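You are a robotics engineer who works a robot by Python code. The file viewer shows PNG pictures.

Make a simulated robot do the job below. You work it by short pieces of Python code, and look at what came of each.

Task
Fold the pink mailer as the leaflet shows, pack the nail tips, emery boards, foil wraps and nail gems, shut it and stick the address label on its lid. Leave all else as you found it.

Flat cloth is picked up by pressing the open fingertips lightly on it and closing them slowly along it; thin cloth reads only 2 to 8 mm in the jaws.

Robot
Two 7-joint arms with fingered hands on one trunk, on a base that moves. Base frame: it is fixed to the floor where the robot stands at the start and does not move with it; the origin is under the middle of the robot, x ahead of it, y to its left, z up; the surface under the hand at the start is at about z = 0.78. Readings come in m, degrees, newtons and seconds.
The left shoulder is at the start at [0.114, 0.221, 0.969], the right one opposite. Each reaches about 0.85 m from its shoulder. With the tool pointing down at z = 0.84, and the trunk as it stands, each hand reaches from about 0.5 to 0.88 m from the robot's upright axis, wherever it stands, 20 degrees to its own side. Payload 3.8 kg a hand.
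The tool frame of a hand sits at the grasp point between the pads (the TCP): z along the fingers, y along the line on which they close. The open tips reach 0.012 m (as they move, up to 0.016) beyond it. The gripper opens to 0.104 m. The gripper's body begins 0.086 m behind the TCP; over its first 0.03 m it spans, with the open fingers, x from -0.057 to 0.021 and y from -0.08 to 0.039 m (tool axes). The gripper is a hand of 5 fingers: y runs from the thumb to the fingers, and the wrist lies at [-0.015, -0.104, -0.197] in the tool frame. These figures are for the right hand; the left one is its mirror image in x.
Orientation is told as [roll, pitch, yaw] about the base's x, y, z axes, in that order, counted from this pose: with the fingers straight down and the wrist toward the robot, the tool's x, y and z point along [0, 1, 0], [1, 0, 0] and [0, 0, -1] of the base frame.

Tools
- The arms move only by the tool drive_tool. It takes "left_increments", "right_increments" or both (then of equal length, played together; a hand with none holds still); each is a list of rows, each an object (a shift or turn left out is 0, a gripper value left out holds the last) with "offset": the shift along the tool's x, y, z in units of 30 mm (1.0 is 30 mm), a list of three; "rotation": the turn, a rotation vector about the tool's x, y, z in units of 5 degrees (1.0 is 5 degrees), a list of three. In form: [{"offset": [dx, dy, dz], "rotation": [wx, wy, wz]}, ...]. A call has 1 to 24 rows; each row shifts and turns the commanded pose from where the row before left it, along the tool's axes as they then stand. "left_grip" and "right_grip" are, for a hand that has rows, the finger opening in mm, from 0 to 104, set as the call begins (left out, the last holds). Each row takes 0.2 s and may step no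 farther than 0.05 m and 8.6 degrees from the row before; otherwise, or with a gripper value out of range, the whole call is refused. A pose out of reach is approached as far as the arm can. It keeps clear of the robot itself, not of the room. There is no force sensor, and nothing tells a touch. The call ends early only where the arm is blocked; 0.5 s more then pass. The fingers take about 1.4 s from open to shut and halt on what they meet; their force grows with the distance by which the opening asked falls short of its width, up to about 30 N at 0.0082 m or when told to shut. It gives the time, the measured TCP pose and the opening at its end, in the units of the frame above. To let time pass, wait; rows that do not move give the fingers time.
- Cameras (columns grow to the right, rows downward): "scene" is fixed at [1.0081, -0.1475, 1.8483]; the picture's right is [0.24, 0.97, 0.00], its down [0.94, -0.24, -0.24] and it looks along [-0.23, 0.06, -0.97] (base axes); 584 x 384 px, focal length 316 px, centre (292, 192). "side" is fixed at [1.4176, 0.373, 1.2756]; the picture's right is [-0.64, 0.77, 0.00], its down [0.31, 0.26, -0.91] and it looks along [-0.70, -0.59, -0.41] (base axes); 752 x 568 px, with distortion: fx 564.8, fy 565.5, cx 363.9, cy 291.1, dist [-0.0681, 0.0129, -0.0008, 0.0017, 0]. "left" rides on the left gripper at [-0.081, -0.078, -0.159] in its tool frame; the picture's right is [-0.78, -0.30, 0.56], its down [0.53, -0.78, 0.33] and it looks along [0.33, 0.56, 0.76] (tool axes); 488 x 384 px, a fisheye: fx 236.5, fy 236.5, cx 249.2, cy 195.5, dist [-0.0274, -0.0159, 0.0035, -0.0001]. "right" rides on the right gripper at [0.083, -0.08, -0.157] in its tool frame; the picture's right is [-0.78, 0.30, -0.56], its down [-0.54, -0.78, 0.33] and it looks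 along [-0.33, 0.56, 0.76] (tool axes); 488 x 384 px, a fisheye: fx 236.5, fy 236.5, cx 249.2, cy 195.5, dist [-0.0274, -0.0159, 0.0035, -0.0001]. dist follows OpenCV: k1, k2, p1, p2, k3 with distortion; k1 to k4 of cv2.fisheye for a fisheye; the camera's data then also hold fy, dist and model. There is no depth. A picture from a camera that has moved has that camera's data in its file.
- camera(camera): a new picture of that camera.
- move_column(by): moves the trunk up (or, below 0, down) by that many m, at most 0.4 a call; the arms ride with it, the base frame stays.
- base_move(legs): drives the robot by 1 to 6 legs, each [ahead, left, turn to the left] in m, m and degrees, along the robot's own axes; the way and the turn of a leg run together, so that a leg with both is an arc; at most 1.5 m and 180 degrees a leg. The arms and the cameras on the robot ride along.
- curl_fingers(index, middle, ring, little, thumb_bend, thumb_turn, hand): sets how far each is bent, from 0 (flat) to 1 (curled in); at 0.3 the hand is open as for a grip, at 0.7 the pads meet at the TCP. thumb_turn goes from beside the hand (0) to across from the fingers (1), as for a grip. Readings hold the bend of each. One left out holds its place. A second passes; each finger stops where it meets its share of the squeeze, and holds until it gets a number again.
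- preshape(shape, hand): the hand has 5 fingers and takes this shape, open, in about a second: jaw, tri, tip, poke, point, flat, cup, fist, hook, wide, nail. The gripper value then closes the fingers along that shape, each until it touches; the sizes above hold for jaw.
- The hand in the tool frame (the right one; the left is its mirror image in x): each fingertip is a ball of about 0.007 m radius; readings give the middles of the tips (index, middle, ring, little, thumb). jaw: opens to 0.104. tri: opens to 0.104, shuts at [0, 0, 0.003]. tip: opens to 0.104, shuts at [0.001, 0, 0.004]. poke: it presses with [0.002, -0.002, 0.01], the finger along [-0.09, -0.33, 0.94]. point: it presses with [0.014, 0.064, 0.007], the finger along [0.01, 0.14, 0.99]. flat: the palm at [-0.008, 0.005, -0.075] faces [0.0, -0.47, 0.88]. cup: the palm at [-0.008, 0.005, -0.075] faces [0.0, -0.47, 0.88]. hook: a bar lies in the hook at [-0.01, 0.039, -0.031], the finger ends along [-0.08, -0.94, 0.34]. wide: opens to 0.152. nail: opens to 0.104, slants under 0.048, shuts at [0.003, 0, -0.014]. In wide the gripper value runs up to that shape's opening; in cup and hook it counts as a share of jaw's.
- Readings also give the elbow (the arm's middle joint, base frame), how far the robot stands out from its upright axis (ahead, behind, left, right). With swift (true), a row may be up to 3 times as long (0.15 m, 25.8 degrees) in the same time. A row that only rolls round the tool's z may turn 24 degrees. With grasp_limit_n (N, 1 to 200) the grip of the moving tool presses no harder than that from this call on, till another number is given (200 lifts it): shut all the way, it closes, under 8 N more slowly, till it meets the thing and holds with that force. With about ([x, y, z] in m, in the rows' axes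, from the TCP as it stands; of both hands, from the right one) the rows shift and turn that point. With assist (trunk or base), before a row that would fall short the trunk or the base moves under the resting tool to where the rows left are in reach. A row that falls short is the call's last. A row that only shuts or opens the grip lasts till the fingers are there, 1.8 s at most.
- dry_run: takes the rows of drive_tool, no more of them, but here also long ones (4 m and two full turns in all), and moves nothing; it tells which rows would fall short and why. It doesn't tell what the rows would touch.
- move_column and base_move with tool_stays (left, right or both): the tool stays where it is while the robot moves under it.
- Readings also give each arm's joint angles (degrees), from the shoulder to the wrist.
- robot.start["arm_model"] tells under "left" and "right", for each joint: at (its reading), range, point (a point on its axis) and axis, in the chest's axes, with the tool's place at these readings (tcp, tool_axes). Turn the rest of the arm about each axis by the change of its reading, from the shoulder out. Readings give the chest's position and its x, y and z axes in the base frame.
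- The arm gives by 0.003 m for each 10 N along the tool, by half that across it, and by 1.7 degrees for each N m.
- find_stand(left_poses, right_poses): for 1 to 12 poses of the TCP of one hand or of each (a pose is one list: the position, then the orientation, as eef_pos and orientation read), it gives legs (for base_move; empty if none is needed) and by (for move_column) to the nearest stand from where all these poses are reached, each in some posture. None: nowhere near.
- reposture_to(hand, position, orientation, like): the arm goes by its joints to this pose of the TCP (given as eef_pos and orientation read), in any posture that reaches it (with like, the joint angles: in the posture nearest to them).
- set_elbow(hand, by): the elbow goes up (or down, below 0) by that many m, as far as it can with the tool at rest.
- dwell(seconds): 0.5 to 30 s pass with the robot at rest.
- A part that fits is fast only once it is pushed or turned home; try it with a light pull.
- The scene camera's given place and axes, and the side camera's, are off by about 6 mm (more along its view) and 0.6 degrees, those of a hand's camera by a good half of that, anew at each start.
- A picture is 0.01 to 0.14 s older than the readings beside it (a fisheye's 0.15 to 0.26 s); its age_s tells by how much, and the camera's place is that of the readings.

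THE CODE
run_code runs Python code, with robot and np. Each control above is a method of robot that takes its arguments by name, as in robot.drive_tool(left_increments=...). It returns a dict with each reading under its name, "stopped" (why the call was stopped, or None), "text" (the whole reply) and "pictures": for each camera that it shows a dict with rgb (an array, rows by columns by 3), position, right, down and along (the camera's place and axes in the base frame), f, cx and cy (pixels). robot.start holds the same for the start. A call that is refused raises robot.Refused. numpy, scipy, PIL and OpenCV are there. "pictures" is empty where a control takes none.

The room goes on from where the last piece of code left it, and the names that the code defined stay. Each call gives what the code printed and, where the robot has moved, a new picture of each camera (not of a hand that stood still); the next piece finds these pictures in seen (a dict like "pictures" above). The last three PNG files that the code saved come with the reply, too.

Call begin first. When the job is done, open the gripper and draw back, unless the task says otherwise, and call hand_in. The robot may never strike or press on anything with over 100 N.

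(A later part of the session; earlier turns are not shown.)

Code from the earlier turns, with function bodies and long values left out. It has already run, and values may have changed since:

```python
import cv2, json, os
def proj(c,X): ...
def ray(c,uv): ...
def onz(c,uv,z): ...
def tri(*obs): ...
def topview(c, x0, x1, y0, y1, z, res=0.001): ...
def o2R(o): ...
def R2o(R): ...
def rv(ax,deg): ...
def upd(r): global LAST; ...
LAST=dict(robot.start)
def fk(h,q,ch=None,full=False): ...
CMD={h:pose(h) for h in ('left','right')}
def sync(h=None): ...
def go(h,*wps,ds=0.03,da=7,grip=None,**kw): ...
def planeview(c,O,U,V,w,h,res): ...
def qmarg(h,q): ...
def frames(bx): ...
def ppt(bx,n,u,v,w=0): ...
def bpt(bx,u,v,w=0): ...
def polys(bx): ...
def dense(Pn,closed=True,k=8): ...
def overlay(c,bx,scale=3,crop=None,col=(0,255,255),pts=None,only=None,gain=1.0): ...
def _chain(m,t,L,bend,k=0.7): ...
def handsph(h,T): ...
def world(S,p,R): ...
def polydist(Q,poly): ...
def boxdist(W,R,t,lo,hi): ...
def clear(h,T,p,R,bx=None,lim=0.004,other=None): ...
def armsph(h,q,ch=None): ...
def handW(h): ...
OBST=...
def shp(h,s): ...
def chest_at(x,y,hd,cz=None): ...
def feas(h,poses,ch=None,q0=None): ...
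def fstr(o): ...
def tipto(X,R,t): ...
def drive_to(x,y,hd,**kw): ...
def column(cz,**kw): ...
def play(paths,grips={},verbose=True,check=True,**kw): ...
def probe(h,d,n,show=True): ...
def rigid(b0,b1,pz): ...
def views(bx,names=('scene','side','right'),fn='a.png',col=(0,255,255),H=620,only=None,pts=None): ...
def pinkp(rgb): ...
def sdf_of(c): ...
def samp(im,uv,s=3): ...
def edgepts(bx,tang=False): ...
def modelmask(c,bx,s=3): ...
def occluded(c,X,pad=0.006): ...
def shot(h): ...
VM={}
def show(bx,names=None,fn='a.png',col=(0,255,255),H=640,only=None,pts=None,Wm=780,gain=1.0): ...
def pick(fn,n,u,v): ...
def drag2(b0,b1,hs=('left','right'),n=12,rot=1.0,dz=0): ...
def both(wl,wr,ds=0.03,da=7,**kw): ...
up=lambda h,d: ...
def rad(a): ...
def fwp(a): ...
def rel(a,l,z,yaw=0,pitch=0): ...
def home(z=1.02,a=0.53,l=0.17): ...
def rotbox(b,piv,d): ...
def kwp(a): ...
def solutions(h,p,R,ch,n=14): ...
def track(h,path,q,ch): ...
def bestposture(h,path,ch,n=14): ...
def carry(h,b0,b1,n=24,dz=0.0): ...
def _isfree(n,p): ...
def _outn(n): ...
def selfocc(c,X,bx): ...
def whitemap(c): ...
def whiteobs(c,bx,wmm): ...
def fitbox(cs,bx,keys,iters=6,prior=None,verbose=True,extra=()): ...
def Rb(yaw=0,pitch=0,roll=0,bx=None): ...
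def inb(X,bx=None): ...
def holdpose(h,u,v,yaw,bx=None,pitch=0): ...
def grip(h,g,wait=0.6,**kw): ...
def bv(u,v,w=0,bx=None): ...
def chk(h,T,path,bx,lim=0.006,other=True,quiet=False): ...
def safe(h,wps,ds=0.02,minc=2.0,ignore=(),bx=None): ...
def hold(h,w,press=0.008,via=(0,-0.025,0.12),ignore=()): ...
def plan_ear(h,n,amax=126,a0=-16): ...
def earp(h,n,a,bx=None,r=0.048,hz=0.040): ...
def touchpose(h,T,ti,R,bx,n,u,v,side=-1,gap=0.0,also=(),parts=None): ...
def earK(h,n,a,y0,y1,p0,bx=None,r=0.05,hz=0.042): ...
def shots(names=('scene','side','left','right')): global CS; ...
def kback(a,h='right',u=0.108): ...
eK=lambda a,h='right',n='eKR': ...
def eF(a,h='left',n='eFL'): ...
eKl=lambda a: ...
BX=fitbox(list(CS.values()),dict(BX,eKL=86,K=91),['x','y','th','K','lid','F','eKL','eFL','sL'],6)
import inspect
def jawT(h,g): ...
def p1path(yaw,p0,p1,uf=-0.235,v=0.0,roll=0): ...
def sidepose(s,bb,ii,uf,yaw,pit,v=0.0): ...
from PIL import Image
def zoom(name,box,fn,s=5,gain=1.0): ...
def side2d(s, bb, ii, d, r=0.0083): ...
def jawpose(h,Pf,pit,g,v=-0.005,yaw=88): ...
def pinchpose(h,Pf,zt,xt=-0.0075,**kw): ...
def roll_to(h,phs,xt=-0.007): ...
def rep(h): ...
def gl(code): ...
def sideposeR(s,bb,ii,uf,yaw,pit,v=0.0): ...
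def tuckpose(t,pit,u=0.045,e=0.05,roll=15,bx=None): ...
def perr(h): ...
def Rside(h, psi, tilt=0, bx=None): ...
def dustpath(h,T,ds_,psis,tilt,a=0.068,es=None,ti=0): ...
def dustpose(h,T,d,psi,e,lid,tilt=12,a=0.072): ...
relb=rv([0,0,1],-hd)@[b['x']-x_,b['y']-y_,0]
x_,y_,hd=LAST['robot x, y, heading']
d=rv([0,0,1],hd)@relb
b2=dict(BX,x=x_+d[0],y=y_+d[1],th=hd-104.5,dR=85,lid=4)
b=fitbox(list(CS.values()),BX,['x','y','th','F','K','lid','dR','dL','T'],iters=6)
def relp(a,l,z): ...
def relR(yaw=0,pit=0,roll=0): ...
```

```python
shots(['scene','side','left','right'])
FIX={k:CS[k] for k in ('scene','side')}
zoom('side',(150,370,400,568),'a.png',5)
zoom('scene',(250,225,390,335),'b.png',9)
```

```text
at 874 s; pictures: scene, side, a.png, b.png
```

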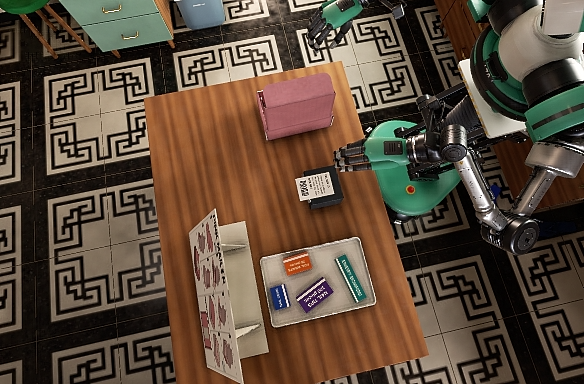

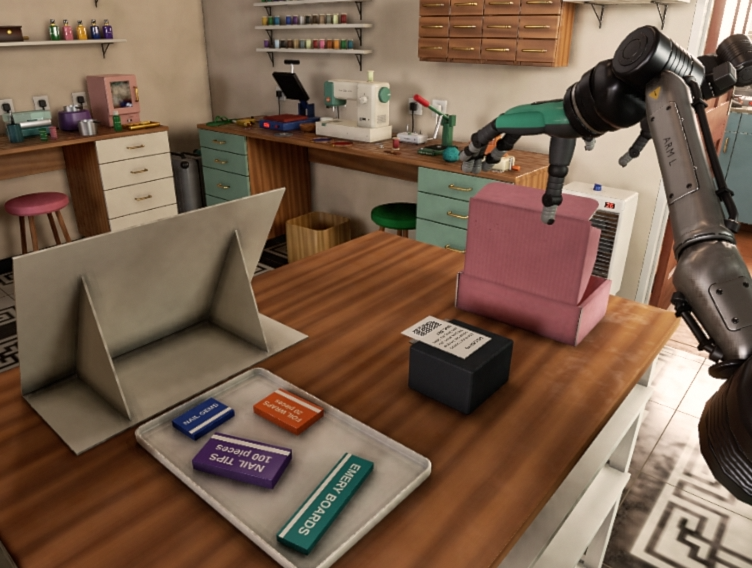

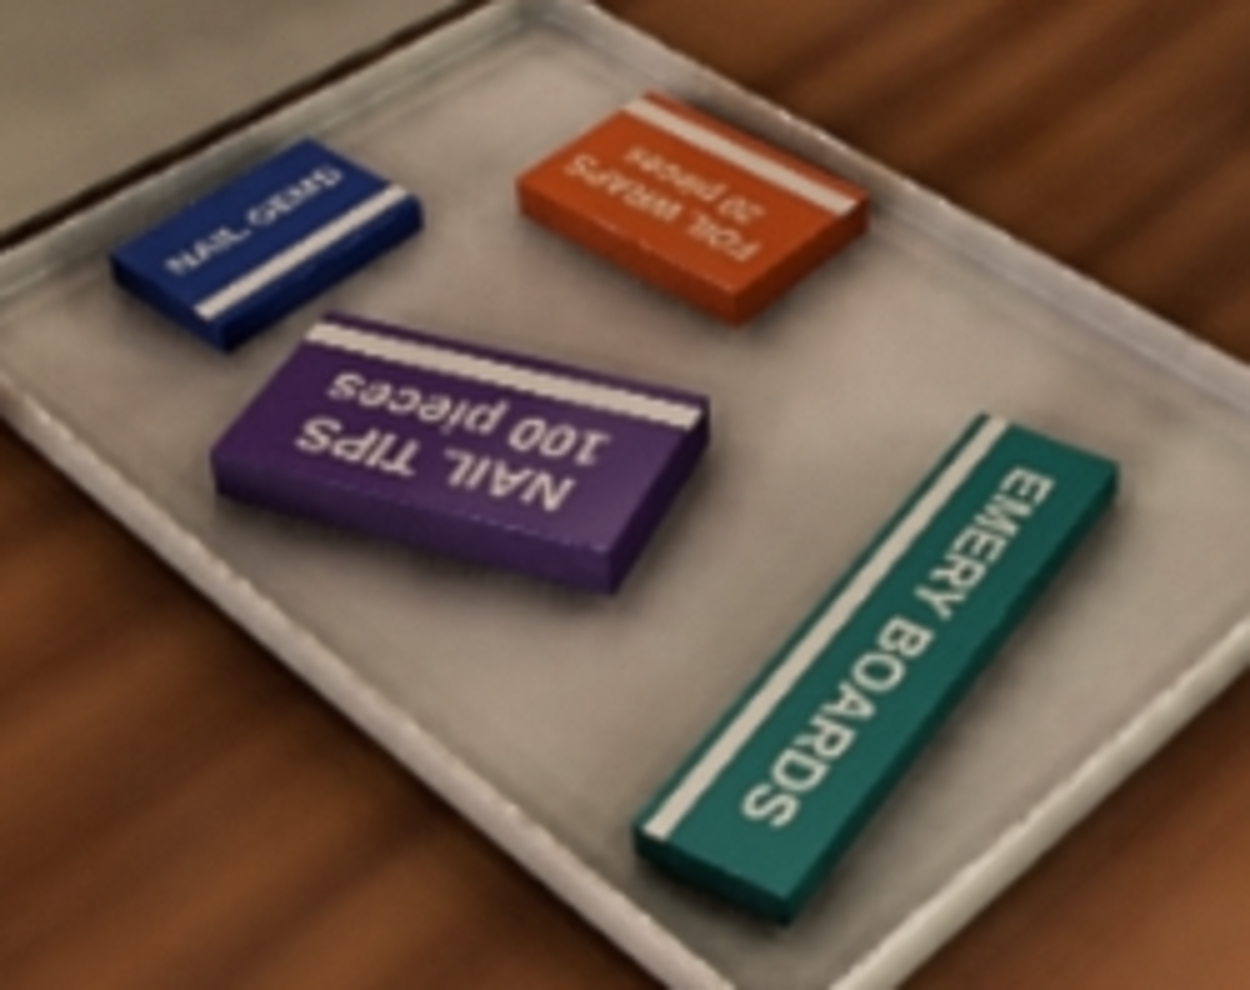

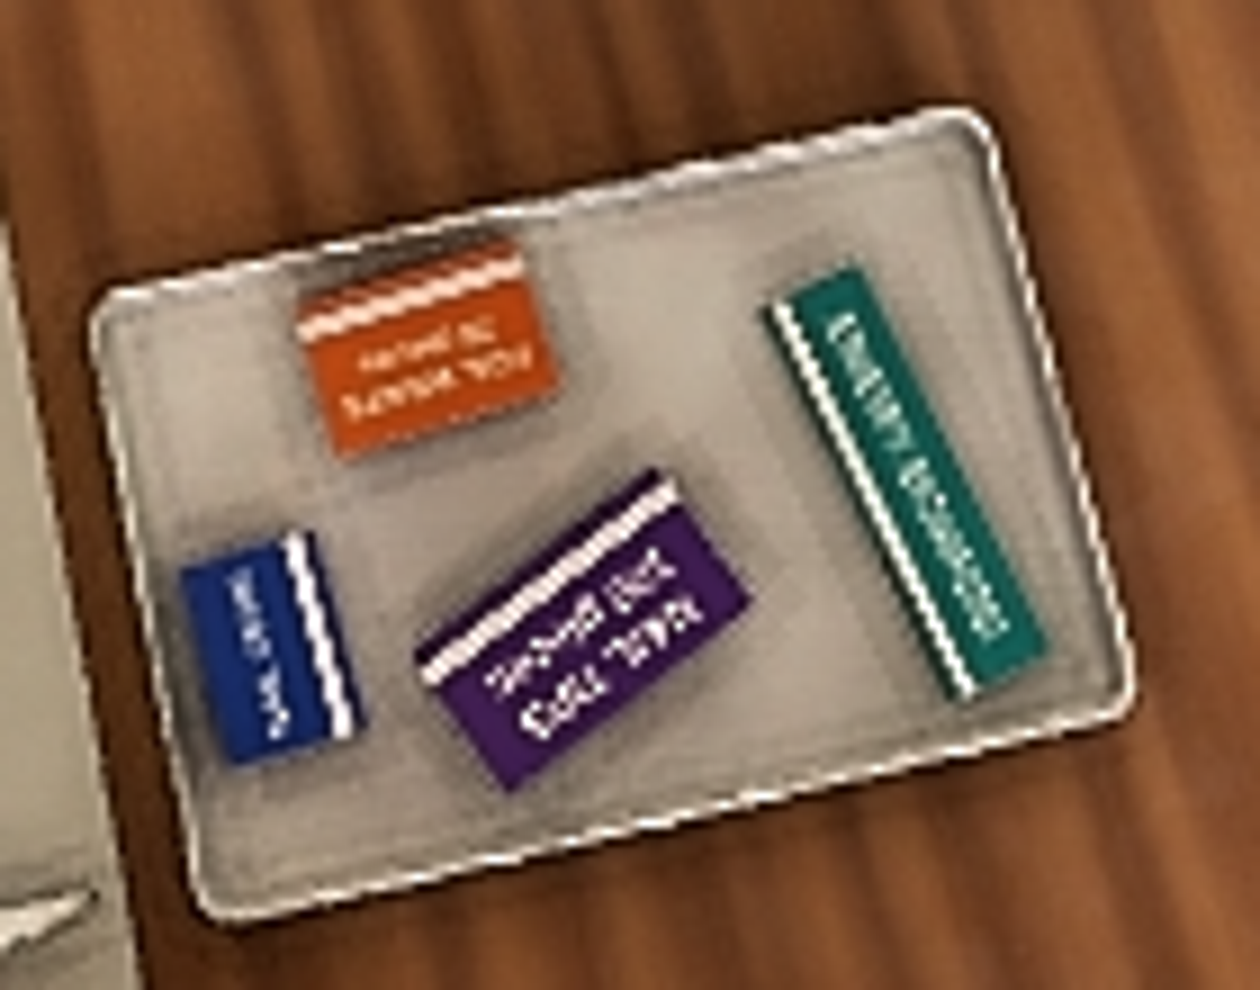

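```python
from scipy.optimize import least_squares
sp=lambda p:(150+p[0]/5-0.5,370+p[1]/5-0.5); cp=lambda p:(250+p[0]/9-0.5,225+p[1]/9-0.5)
OBS={'tips':([(325,311),(709,397),(611,552),(209,452)],{2:(611,594),3:(214,495),1:(709,437)},[(415,655),(657,467),(752,597),(509,793)]),
 'foil':([(648,91),(868,189),(738,292),(517,180)],{2:(738,326),3:(519,213),1:(868,222)},[(291,301),(515,238),(562,392),(339,462)]),
 'gems':([(308,139),(420,197),(226,325),(110,257)],{2:(228,352),1:(422,227),3:(113,284)},[(180,566),(311,528),(366,728),(231,767)]),
 'emery':([(980,410),(1118,462),(788,897),(632,828)],{2:(788,925),1:(1117,492),3:(634,853)},[(765,305),(855,260),(1051,655),(957,704)])}
def corners(it,top=True):
    c,s=np.cos(np.radians(it['a'])),np.sin(np.radians(it['a'])); e1=np.array([c,s,0]); e2=np.array([-s,c,0]); z=it['z']-(0 if top else it['h'])
    return np.array([np.array([it['x'],it['y'],z])+e1*it['L']/2*i+e2*it['W']/2*j for i,j in ((-1,-1),(-1,1),(1,1),(1,-1))])
IT={}
for n,(st_,sb,sc) in OBS.items():
    P4=np.array([np.ravel(tri((FIX['side'],sp(a)),(FIX['scene'],cp(b_)))[0] if isinstance(tri((FIX['side'],sp(a)),(FIX['scene'],cp(b_))),tuple) else tri((FIX['side'],sp(a)),(FIX['scene'],cp(b_)))) for a,b_ in zip(st_,sc)])
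    e=P4[3]-P4[0]; x0=[*P4.mean(0),np.degrees(np.arctan2(e[1],e[0])),np.linalg.norm(e),np.linalg.norm(P4[1]-P4[0]),0.014]
    def res(p):
        it=dict(zip(('x','y','z','a','L','W','h'),p)); Ct=corners(it); Cb=corners(it,False)
        r=[proj(FIX['side'],Ct)-np.array([sp(a) for a in st_]),proj(FIX['scene'],Ct)-np.array([cp(a) for a in sc]),proj(FIX['side'],Cb[list(sb)])-np.array([sp(a) for a in sb.values()])]
        return np.concatenate([x.ravel() for x in r])
    s_=least_squares(res,x0,x_scale=[.01,.01,.01,5,.01,.01,.01]); it=dict(zip(('x','y','z','a','L','W','h'),s_.x))
    if it['W']>it['L']: it['L'],it['W'],it['a']=it['W'],it['L'],it['a']+90
    IT[n]=it; print(n,{k:round(v,4) for k,v in it.items()},'rms %.2f'%np.sqrt(np.mean(s_.fun**2)))
for p in ((95,305),(975,105),(1140,705),(215,925)): print(np.round(onz(FIX['scene'],cp(p),0.795),3))
```

```text
tips {'x': np.float64(1.0991), 'y': np.float64(-0.0884), 'z': np.float64(0.7983), 'a': np.float64(113.1685), 'L': np.float64(0.1089), 'W': np.float64(0.0572), 'h': np.float64(0.0133)} rms 0.24
foil {'x': np.float64(0.9919), 'y': np.float64(-0.1194), 'z': np.float64(0.7968), 'a': np.float64(94.6023), 'L': np.float64(0.0832), 'W': np.float64(0.0554), 'h': np.float64(0.0112)} rms 0.38
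gems {'x': np.float64(1.0796), 'y': np.float64(-0.1975), 'z': np.float64(0.7934), 'a': np.float64(4.0377), 'L': np.float64(0.0694), 'W': np.float64(0.0484), 'h': np.float64(0.0093)} rms 0.33
emery {'x': np.float64(1.0761), 'y': np.float64(0.0379), 'z': np.float64(0.7947), 'a': np.float64(12.067), 'L': np.float64(0.1491), 'W': np.float64(0.0389), 'h': np.float64(0.0086)} rms 0.41
[[ 0.95  -0.234  0.795]]
[[0.955 0.099 0.795]]
[[1.171 0.096 0.795]]
[[ 1.165 -0.238  0.795]]
at 874 s; pictures: none, as the robot has not moved
```

```python
drive_to(0.98,0.585,-90); sync()
upd(robot.preshape(shape='tri',hand='left')); upd(robot.preshape(shape='tri',hand='right')); upd(robot.dwell(seconds=1))
print(LAST['left_fingertips'],LAST['right_fingertips'])
grip('left',75,wait=0.8); grip('right',58,wait=0.8)
```

```text
base [0.9789, 0.5835, -90.1] None
[[-0.008, 0.0567, 0.0043], [0.0098, 0.0587, 0.0037], [0.0247, -0.0067, -0.0555], [0.0359, -0.0081, -0.0617], [-0.0001, -0.0591, 0.002]] [[0.0092, 0.058, 0.0025], [-0.0091, 0.0585, 0.0037], [-0.0253, -0.0065, -0.0552], [-0.036, -0.0086, -0.0622], [0.0, -0.0579, 0.0011]]
left opening 0.0734 [[-0.0085, 0.0442, 0.0033], [0.009, 0.0451, 0.0037], [0.0247, -0.0067, -0.0555], [0.0359, -0.0081, -0.0617], [-0.0006, -0.0447, 0.0027]]
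right opening 0.0572 [[0.0091, 0.0363, 0.0042], [-0.0089, 0.0358, 0.0053], [-0.0252, -0.0075, -0.0561], [-0.036, -0.0086, -0.0622], [-0.0002, -0.0372, 0.0034]]
at 885 s; pictures: scene, right, left, side
```

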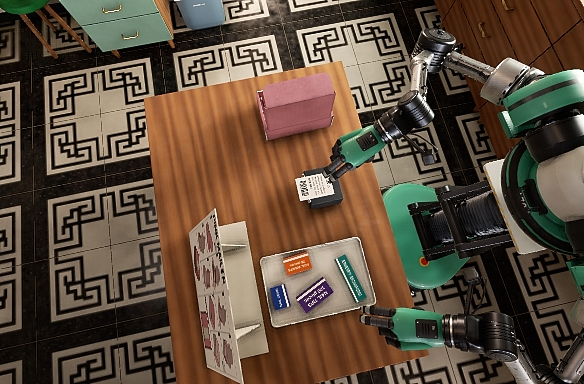

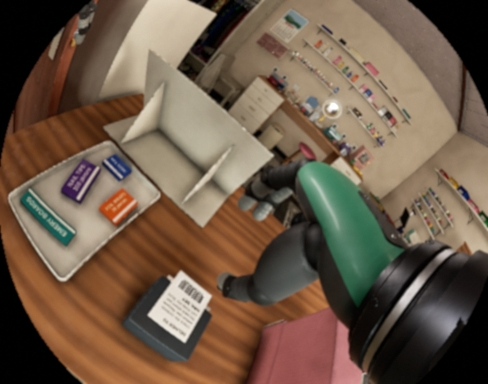

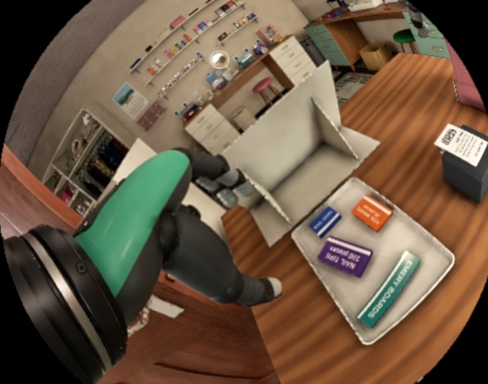

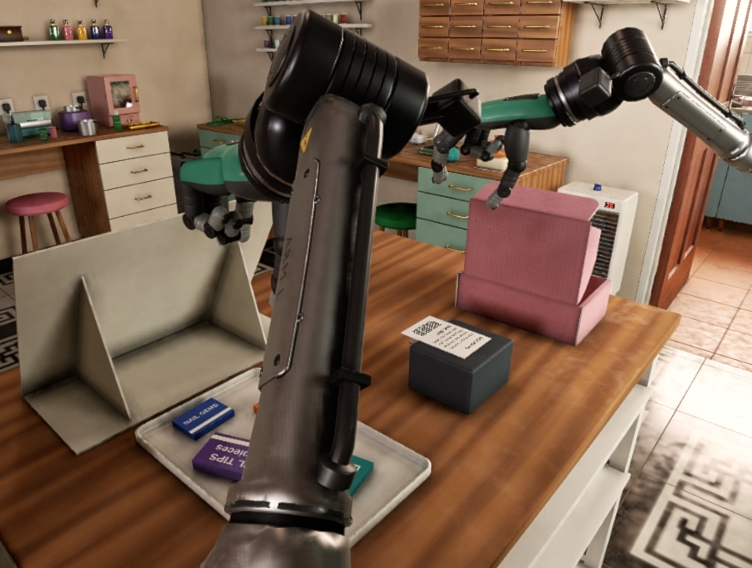

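```python
shots(['scene','left','right'])
print(LAST['left_elbow'],LAST['right_elbow'])
t=topview(CS['left'],0.8,2.8,-1.0,1.2,0.0,res=0.004)
print(type(t))
Image.fromarray(np.array(t).astype(np.uint8) if not isinstance(t,Image.Image) else np.array(t)).save('t.png')
zoom('left',(0,150,400,384),'l.png',3,1.5)
```

```text
[1.4121, 0.3629, 1.0585] [0.5209, 0.3734, 1.0962]
<class 'numpy.ndarray'>
at 885 s; pictures: scene, side, t.png, l.png
```

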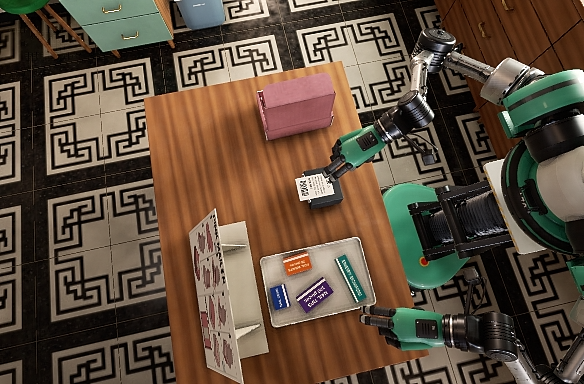

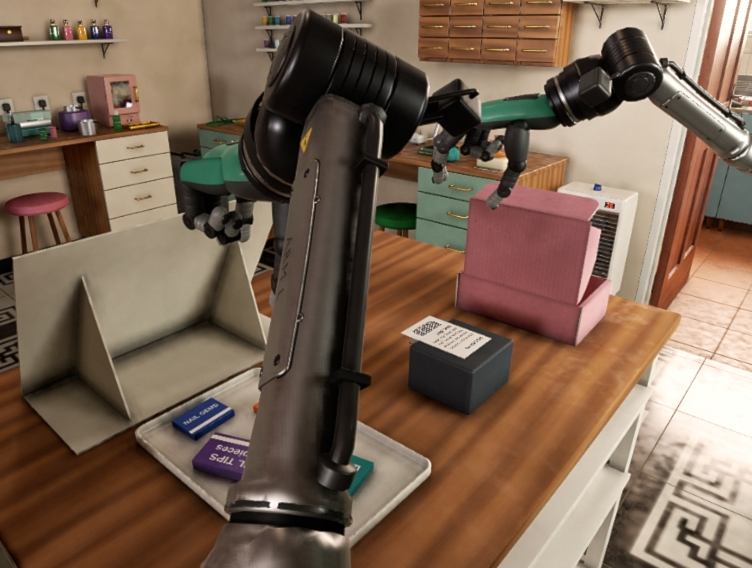

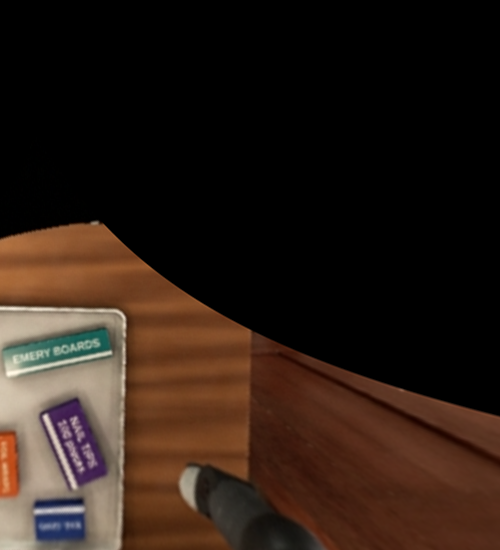

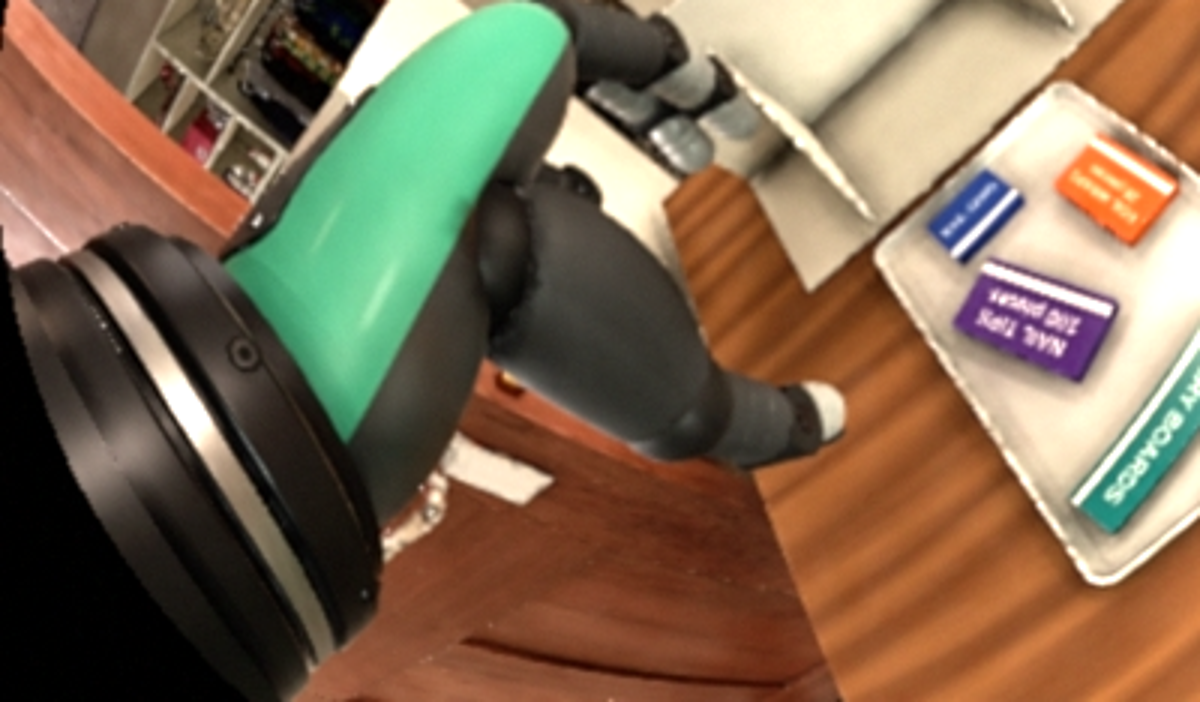

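```python
zoom('right',(0,0,200,180),'r.png',5,1.6)
c=CS['left']
for uv in ((170,277.7),(20,165),(235,307),(166,307),(240,378),(150,364)):
    r=ray(c,uv); print(uv,np.round(c['position'],3),np.round(r,3))
```

```text
(170, 277.7) [1.105 0.175 1.217] [[ 0.568 -0.686 -0.455]]
(20, 165) [1.105 0.175 1.217] [[ 0.595 -0.738  0.319]]
(235, 307) [1.105 0.175 1.217] [[ 0.458 -0.556 -0.693]]
(166, 307) [1.105 0.175 1.217] [[ 0.646 -0.59  -0.484]]
(240, 378) [1.105 0.175 1.217] [[ 0.593 -0.28  -0.755]]
(150, 364) [1.105 0.175 1.217] [[ 0.794 -0.373 -0.48 ]]
at 885 s; pictures: r.png
```

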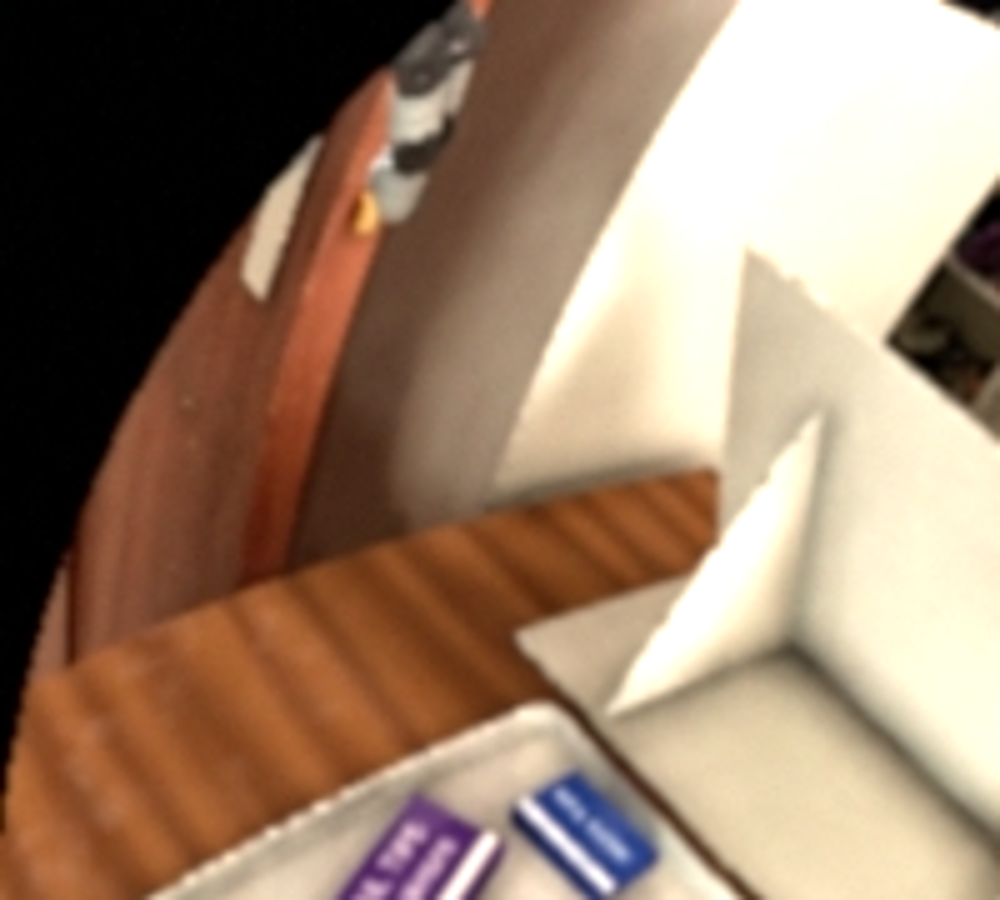

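```python
print(tri((CS['left'],(170,277.7)),(CS['right'],(73,42))))
print(tri((CS['left'],(184,160.5+0)) ,(CS['right'],(52.5,59.5))) if False else tri((CS['left'],(184,310.5)),(CS['right'],(52.5,59.5))))
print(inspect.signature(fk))
def grasp(it,yaw,z=None): return np.array([it['x'],it['y'],0.796 if z is None else z]),o2R([0,0,yaw])
gT=grasp(IT['tips'],IT['tips']['a']-90-180); gE=grasp(IT['emery'],IT['emery']['a']-90)
print(R2o(gT[1]),R2o(gE[1]))
for h,g in (('left',gT),('right',gE)):
    o=feas(h,[(g[0]+[0,0,0.1],g[1]),g],q0=np.radians(LAST[h+'_joint angles'])); print(h,fstr(o))
```

```text
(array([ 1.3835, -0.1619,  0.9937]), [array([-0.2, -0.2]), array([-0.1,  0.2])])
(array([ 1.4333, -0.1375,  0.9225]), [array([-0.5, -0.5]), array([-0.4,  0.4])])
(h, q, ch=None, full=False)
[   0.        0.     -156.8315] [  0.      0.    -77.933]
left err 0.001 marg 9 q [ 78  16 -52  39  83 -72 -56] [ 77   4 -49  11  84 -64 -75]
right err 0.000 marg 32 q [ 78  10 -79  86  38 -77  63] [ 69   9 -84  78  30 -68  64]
at 885 s; pictures: none, as the robot has not moved
```

```python
gF=grasp(IT['foil'],IT['foil']['a']-180); gG=grasp(IT['gems'],IT['gems']['a']-180)
for (x_,y_,hd) in ((1.0,0.56,-90),(1.05,0.56,-100),(1.1,0.57,-110)):
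  for cz in (1.17,1.10,1.03):
    ch=chest_at(x_,y_,hd,cz); s=''
    for h,g in (('left',gT),('right',gE),('right',gF),('left',gG)):
        o=feas(h,[(g[0]+[0,0,0.1],g[1]),g],ch=ch,q0=np.radians(LAST[h+'_joint angles'])); s+=' | %.3f m%d j4=%d'%(max(e for q,e in o),min(qmarg('left',q) for q,e in o),np.degrees(o[-1][0][3]))
    print(x_,y_,hd,cz,s)
```

```text
1.0 0.56 -90 1.17  | 0.000 m38 j4=40 | 0.000 m35 j4=87 | 0.000 m28 j4=48 | 0.135 m3 j4=5
1.0 0.56 -90 1.1  | 0.000 m38 j4=63 | 0.000 m28 j4=98 | 0.000 m37 j4=67 | 0.088 m3 j4=5
1.0 0.56 -90 1.03  | 0.000 m32 j4=76 | 0.000 m25 j4=106 | 0.000 m30 j4=79 | 0.051 m6 j4=8
1.05 0.56 -100 1.17  | 0.000 m45 j4=59 | 0.000 m33 j4=84 | 0.000 m15 j4=31 | 0.098 m3 j4=5
1.05 0.56 -100 1.1  | 0.000 m39 j4=76 | 0.000 m32 j4=96 | 0.000 m27 j4=57 | 0.054 m23 j4=25
1.05 0.56 -100 1.03  | 0.000 m33 j4=87 | 0.000 m29 j4=104 | 0.000 m31 j4=70 | 0.021 m23 j4=25
1.1 0.57 -110 1.17  | 0.000 m47 j4=67 | 0.000 m26 j4=76 | 0.031 m3 j4=13 | 0.077 m3 j4=5
1.1 0.57 -110 1.1  | 0.000 m39 j4=82 | 0.000 m29 j4=89 | 0.000 m10 j4=33 | 0.033 m25 j4=27
1.1 0.57 -110 1.03  | 0.000 m32 j4=93 | 0.000 m30 j4=97 | 0.000 m17 j4=53 | 0.000 m22 j4=29
at 885 s; pictures: none, as the robot has not moved
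```

```python
drive_to(1.02,0.562,-94); sync()
column(1.07,tool_stays='both'); sync()
OBST['tray']=(rv([0,0,1],-1.0),np.array([0.948,-0.236,0.78]),[0,0,0],[0.224,0.336,0.004])
safe('left',[(gT[0]+[0.03,0.08,0.18],o2R([0,-8,-135])),(gT[0]+[0,0,0.07],gT[1])],ds=0.025)
shots(['scene','side','left','right'])
def showit(names,items,fn='s.png',S=4,half=60):
    ims=[]
    for n in names:
        c=CS[n]; P=np.vstack([corners(IT[k]) for k in items]); uv=proj(c,P); H,W_=c['rgb'].shape[:2]
        x0=int(max(0,uv[:,0].min()-25)); x1=int(min(W_,uv[:,0].max()+25)); y0=int(max(0,uv[:,1].min()-25)); y1=int(min(H,uv[:,1].max()+25))
        s=min(760/(x1-x0),700/(y1-y0)); im=cv2.resize(np.ascontiguousarray(c['rgb'][y0:y1,x0:x1]),None,fx=s,fy=s,interpolation=cv2.INTER_CUBIC)
        for k in items:
            q=(proj(c,corners(IT[k]))-[x0,y0]+0.5)*s; cv2.polylines(im,[np.round(q).astype(np.int32)],True,(0,255,255),1,cv2.LINE_AA)
        VM[(fn,n)]=(sum(i.shape[1] for i in ims),x0,y0,s,c); ims.append(im)
    H=max(i.shape[0] for i in ims); Image.fromarray(np.hstack([np.pad(i,((0,H-i.shape[0]),(0,0),(0,0))) for i in ims])).save(fn)
import cv2
showit(['left','right'],['tips','emery','foil','gems'])
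```

```text
base [1.02, 0.5636, -94.0] None
chest [1.0177, 0.5202, 1.0652] None
left 12 clear {} ik 0.0000 marg 26
  left pos [ 1.0991 -0.0893  0.8647] ori [  -0.2    0.3 -157. ] err mm [ 0.  -0.9 -1.3] deg 0.4 open 0.0733 q [ 76  27 -39  74  73 -84 -33]
at 893 s; pictures: scene, right, left, side, s.png
```

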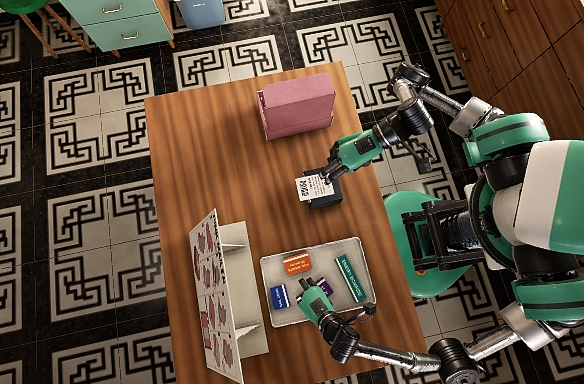

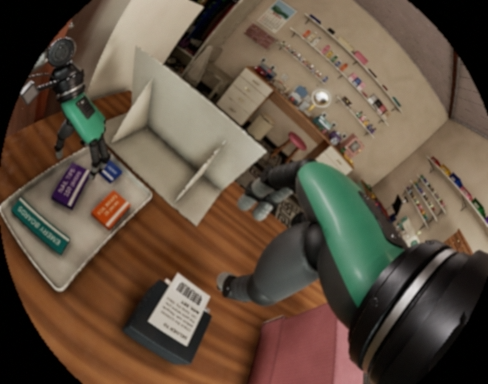

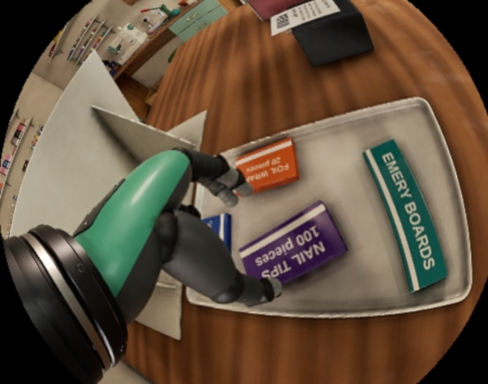

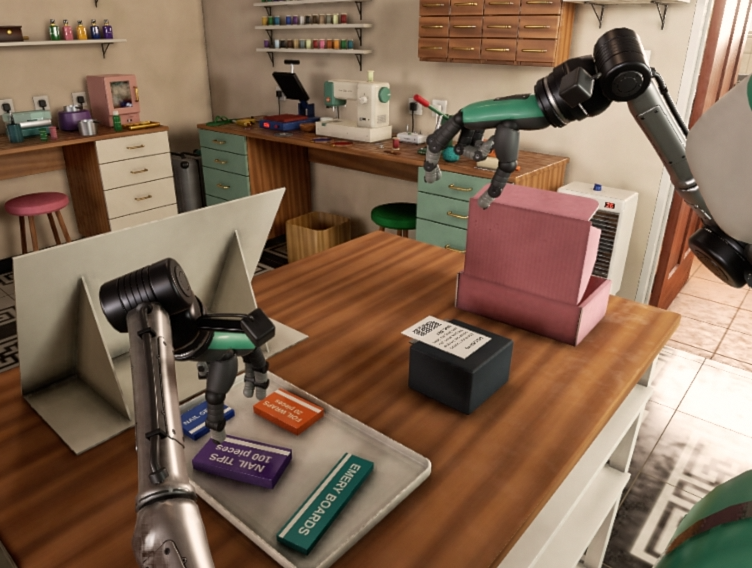

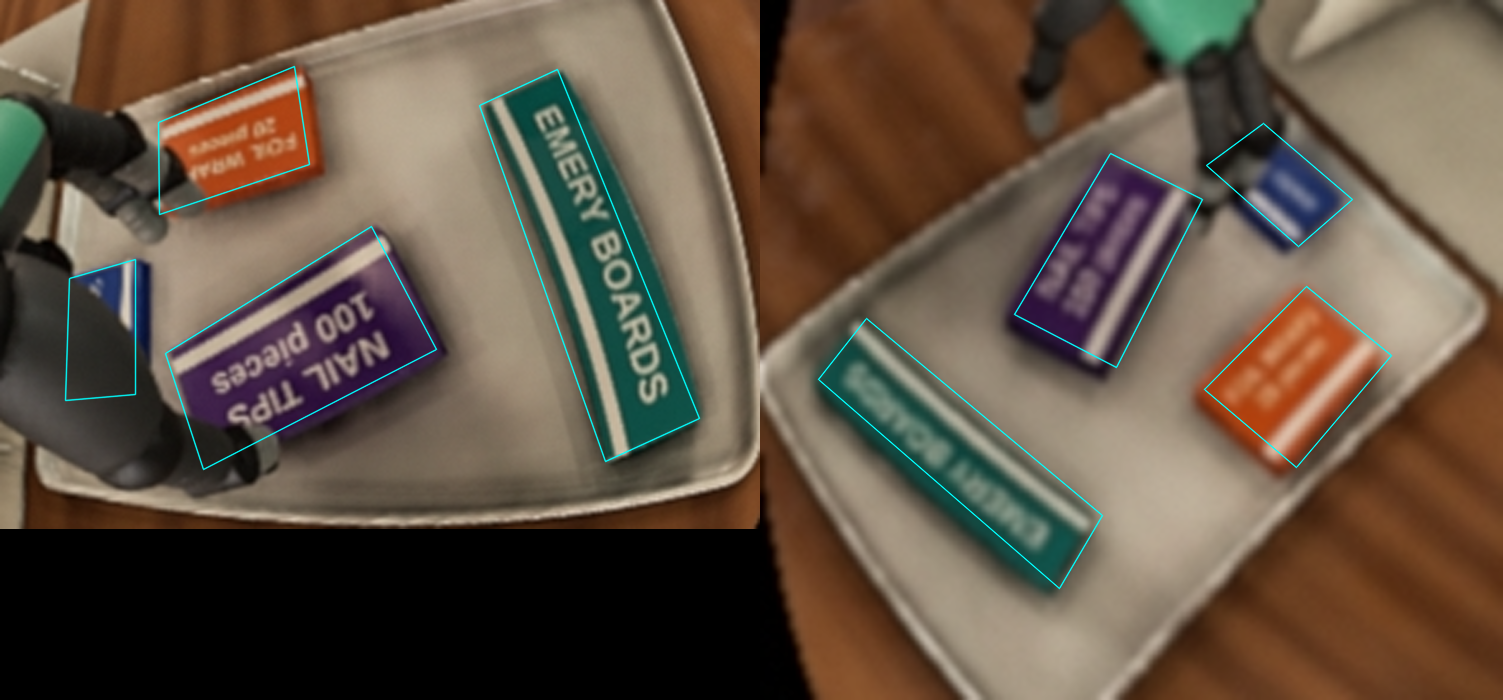

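```python
for k in IT: IT[k]['x']+=0.002; IT[k]['y']+=0.0025
gT=grasp(IT['tips'],IT['tips']['a']-270,0.7948)
go('left',(gT[0]+[0,0,0.02],gT[1]),ds=0.012); go('left',gT,ds=0.005)
shots(['side','left']); showit(['left','side'],['tips'],'s0.png')
grip('left',0,wait=0.8,grasp_limit_n=10)
go('left',up('left',0.03),ds=0.006); rep('left')
shots(['side','left']); showit(['left','side'],['tips'])
```

```text
left pos [ 1.1008 -0.0855  0.8133] ori [   0.     0.2 -157.1] err mm [-0.3  0.4 -1.5] deg 0.3 open 0.0733 q [ 70  28 -39  75  72 -79 -35]
  left pos [ 1.1018 -0.0857  0.7955] ori [   0.2   -0.1 -157. ] err mm [0.7 0.2 0.7] deg 0.3 open 0.0733 q [ 68  28 -39  75  71 -77 -37]
left opening 0.0527 [[-0.0084, 0.0341, 0.0039], [0.0089, 0.0346, 0.0031], [0.0245, -0.0074, -0.0596], [0.0358, -0.0065, -0.0672], [0.0006, -0.0333, 0.0034]]
  left pos [ 1.1011 -0.0874  0.8231] ori [   0.1    0.1 -156.8] err mm [ 0.  -1.5 -1.7] deg 0.1 open 0.0526 q [ 71  28 -38  75  72 -80 -35]
open 0.0526 [[0.103, 0.6034, 0.0381], [0.1178, 0.6098, 0.0375], [0.086, 0.6692, 0.0388]]
at 900 s; pictures: scene, left, side, s0.png, s.png
```

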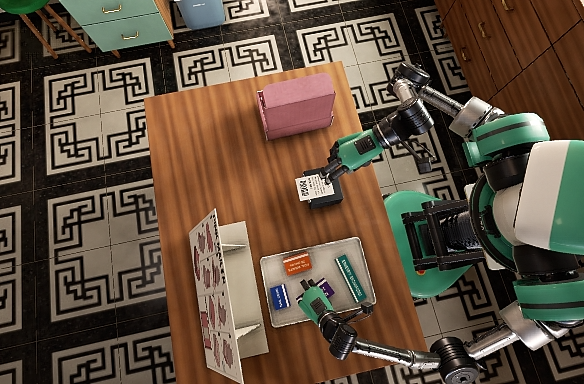

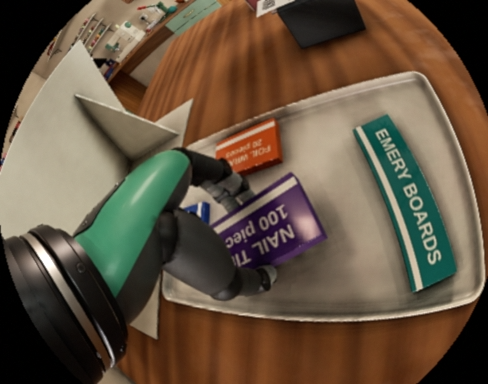

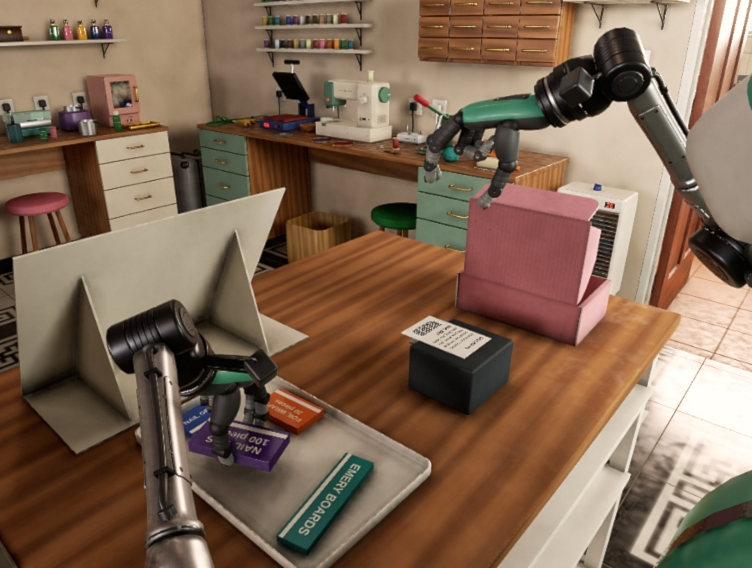

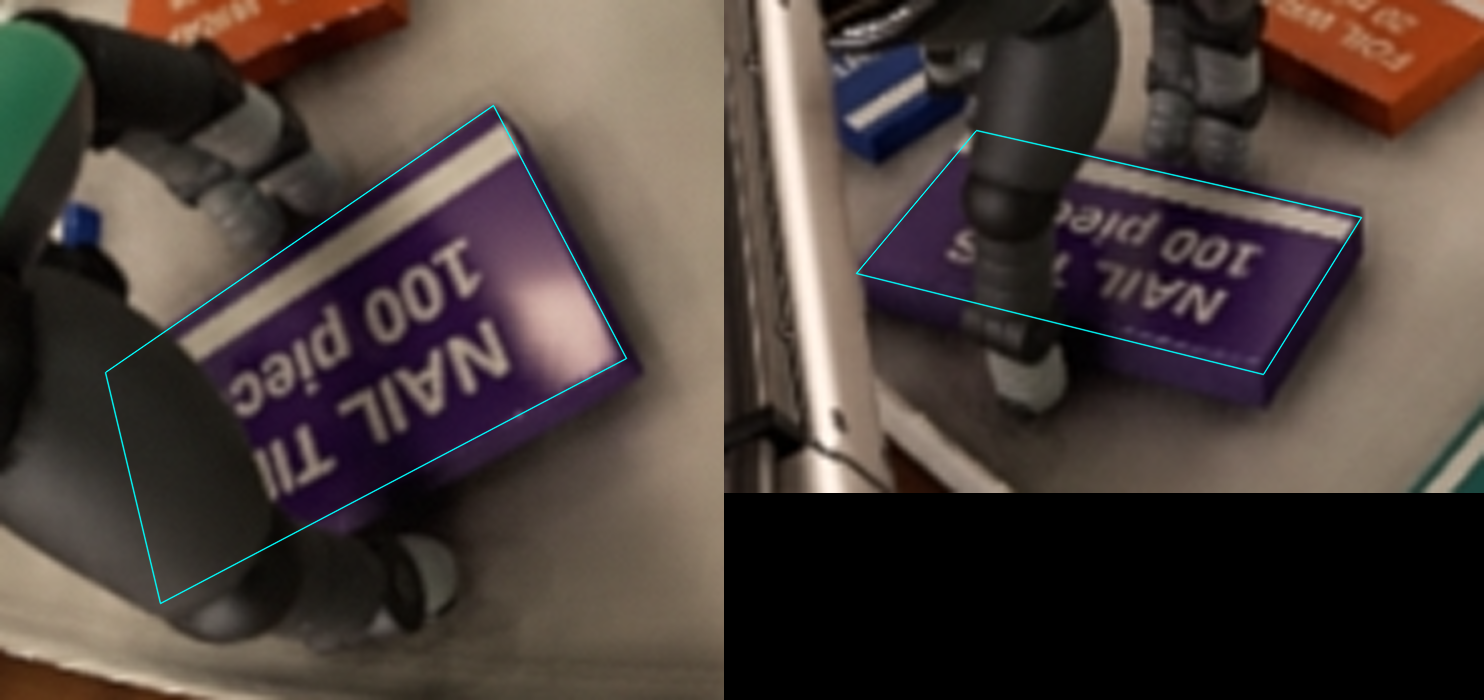

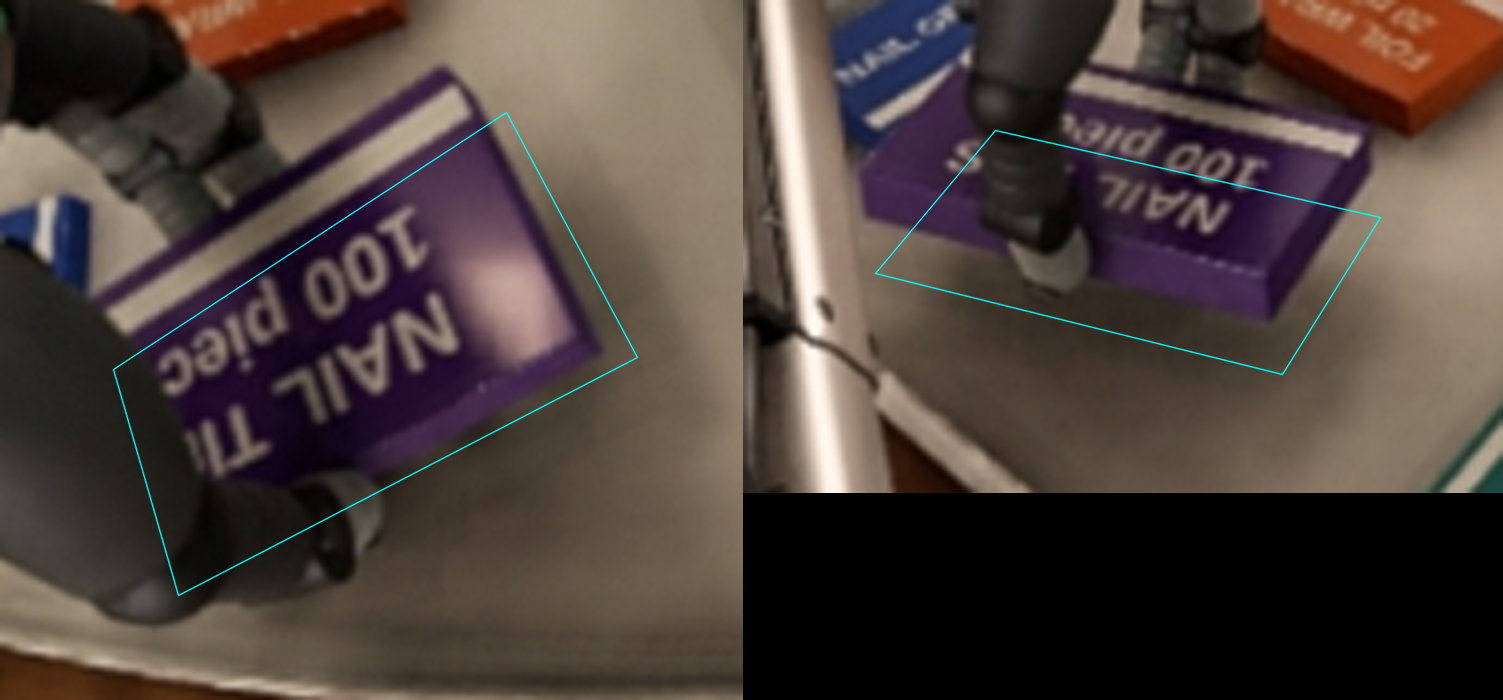

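```python
go('left',up('left',0.08),(relp(0.56,0.24,1.0),relR(-20,-5)),ds=0.02)
gE=grasp(IT['emery'],IT['emery']['a']-90,0.7942)
safe('right',[(np.array([0.93,0.04,1.0]),o2R([0,-8,-78])),(gE[0]+[0,0,0.06],gE[1])],ds=0.025)
shots(['scene','side','left','right'])
showit(['right','side'],['emery'])
```

```text
left pos [ 1.2203 -0.013   0.9984] ori [  -0.2   -4.9 -114. ] err mm [-0.1 -1.3 -1.6] deg 0.2 open 0.0527 q [ 71  52 -24 111  66 -92  18]
right 16 clear {} ik 0.0000 marg 24
  right pos [1.079  0.0402 0.8546] ori [  0.1   0.1 -77.9] err mm [ 0.9 -0.2  0.4] deg 0.1 open 0.0572 q [ 83  13 -70 103  38 -92  61]
at 907 s; pictures: scene, right, left, side, s.png
```

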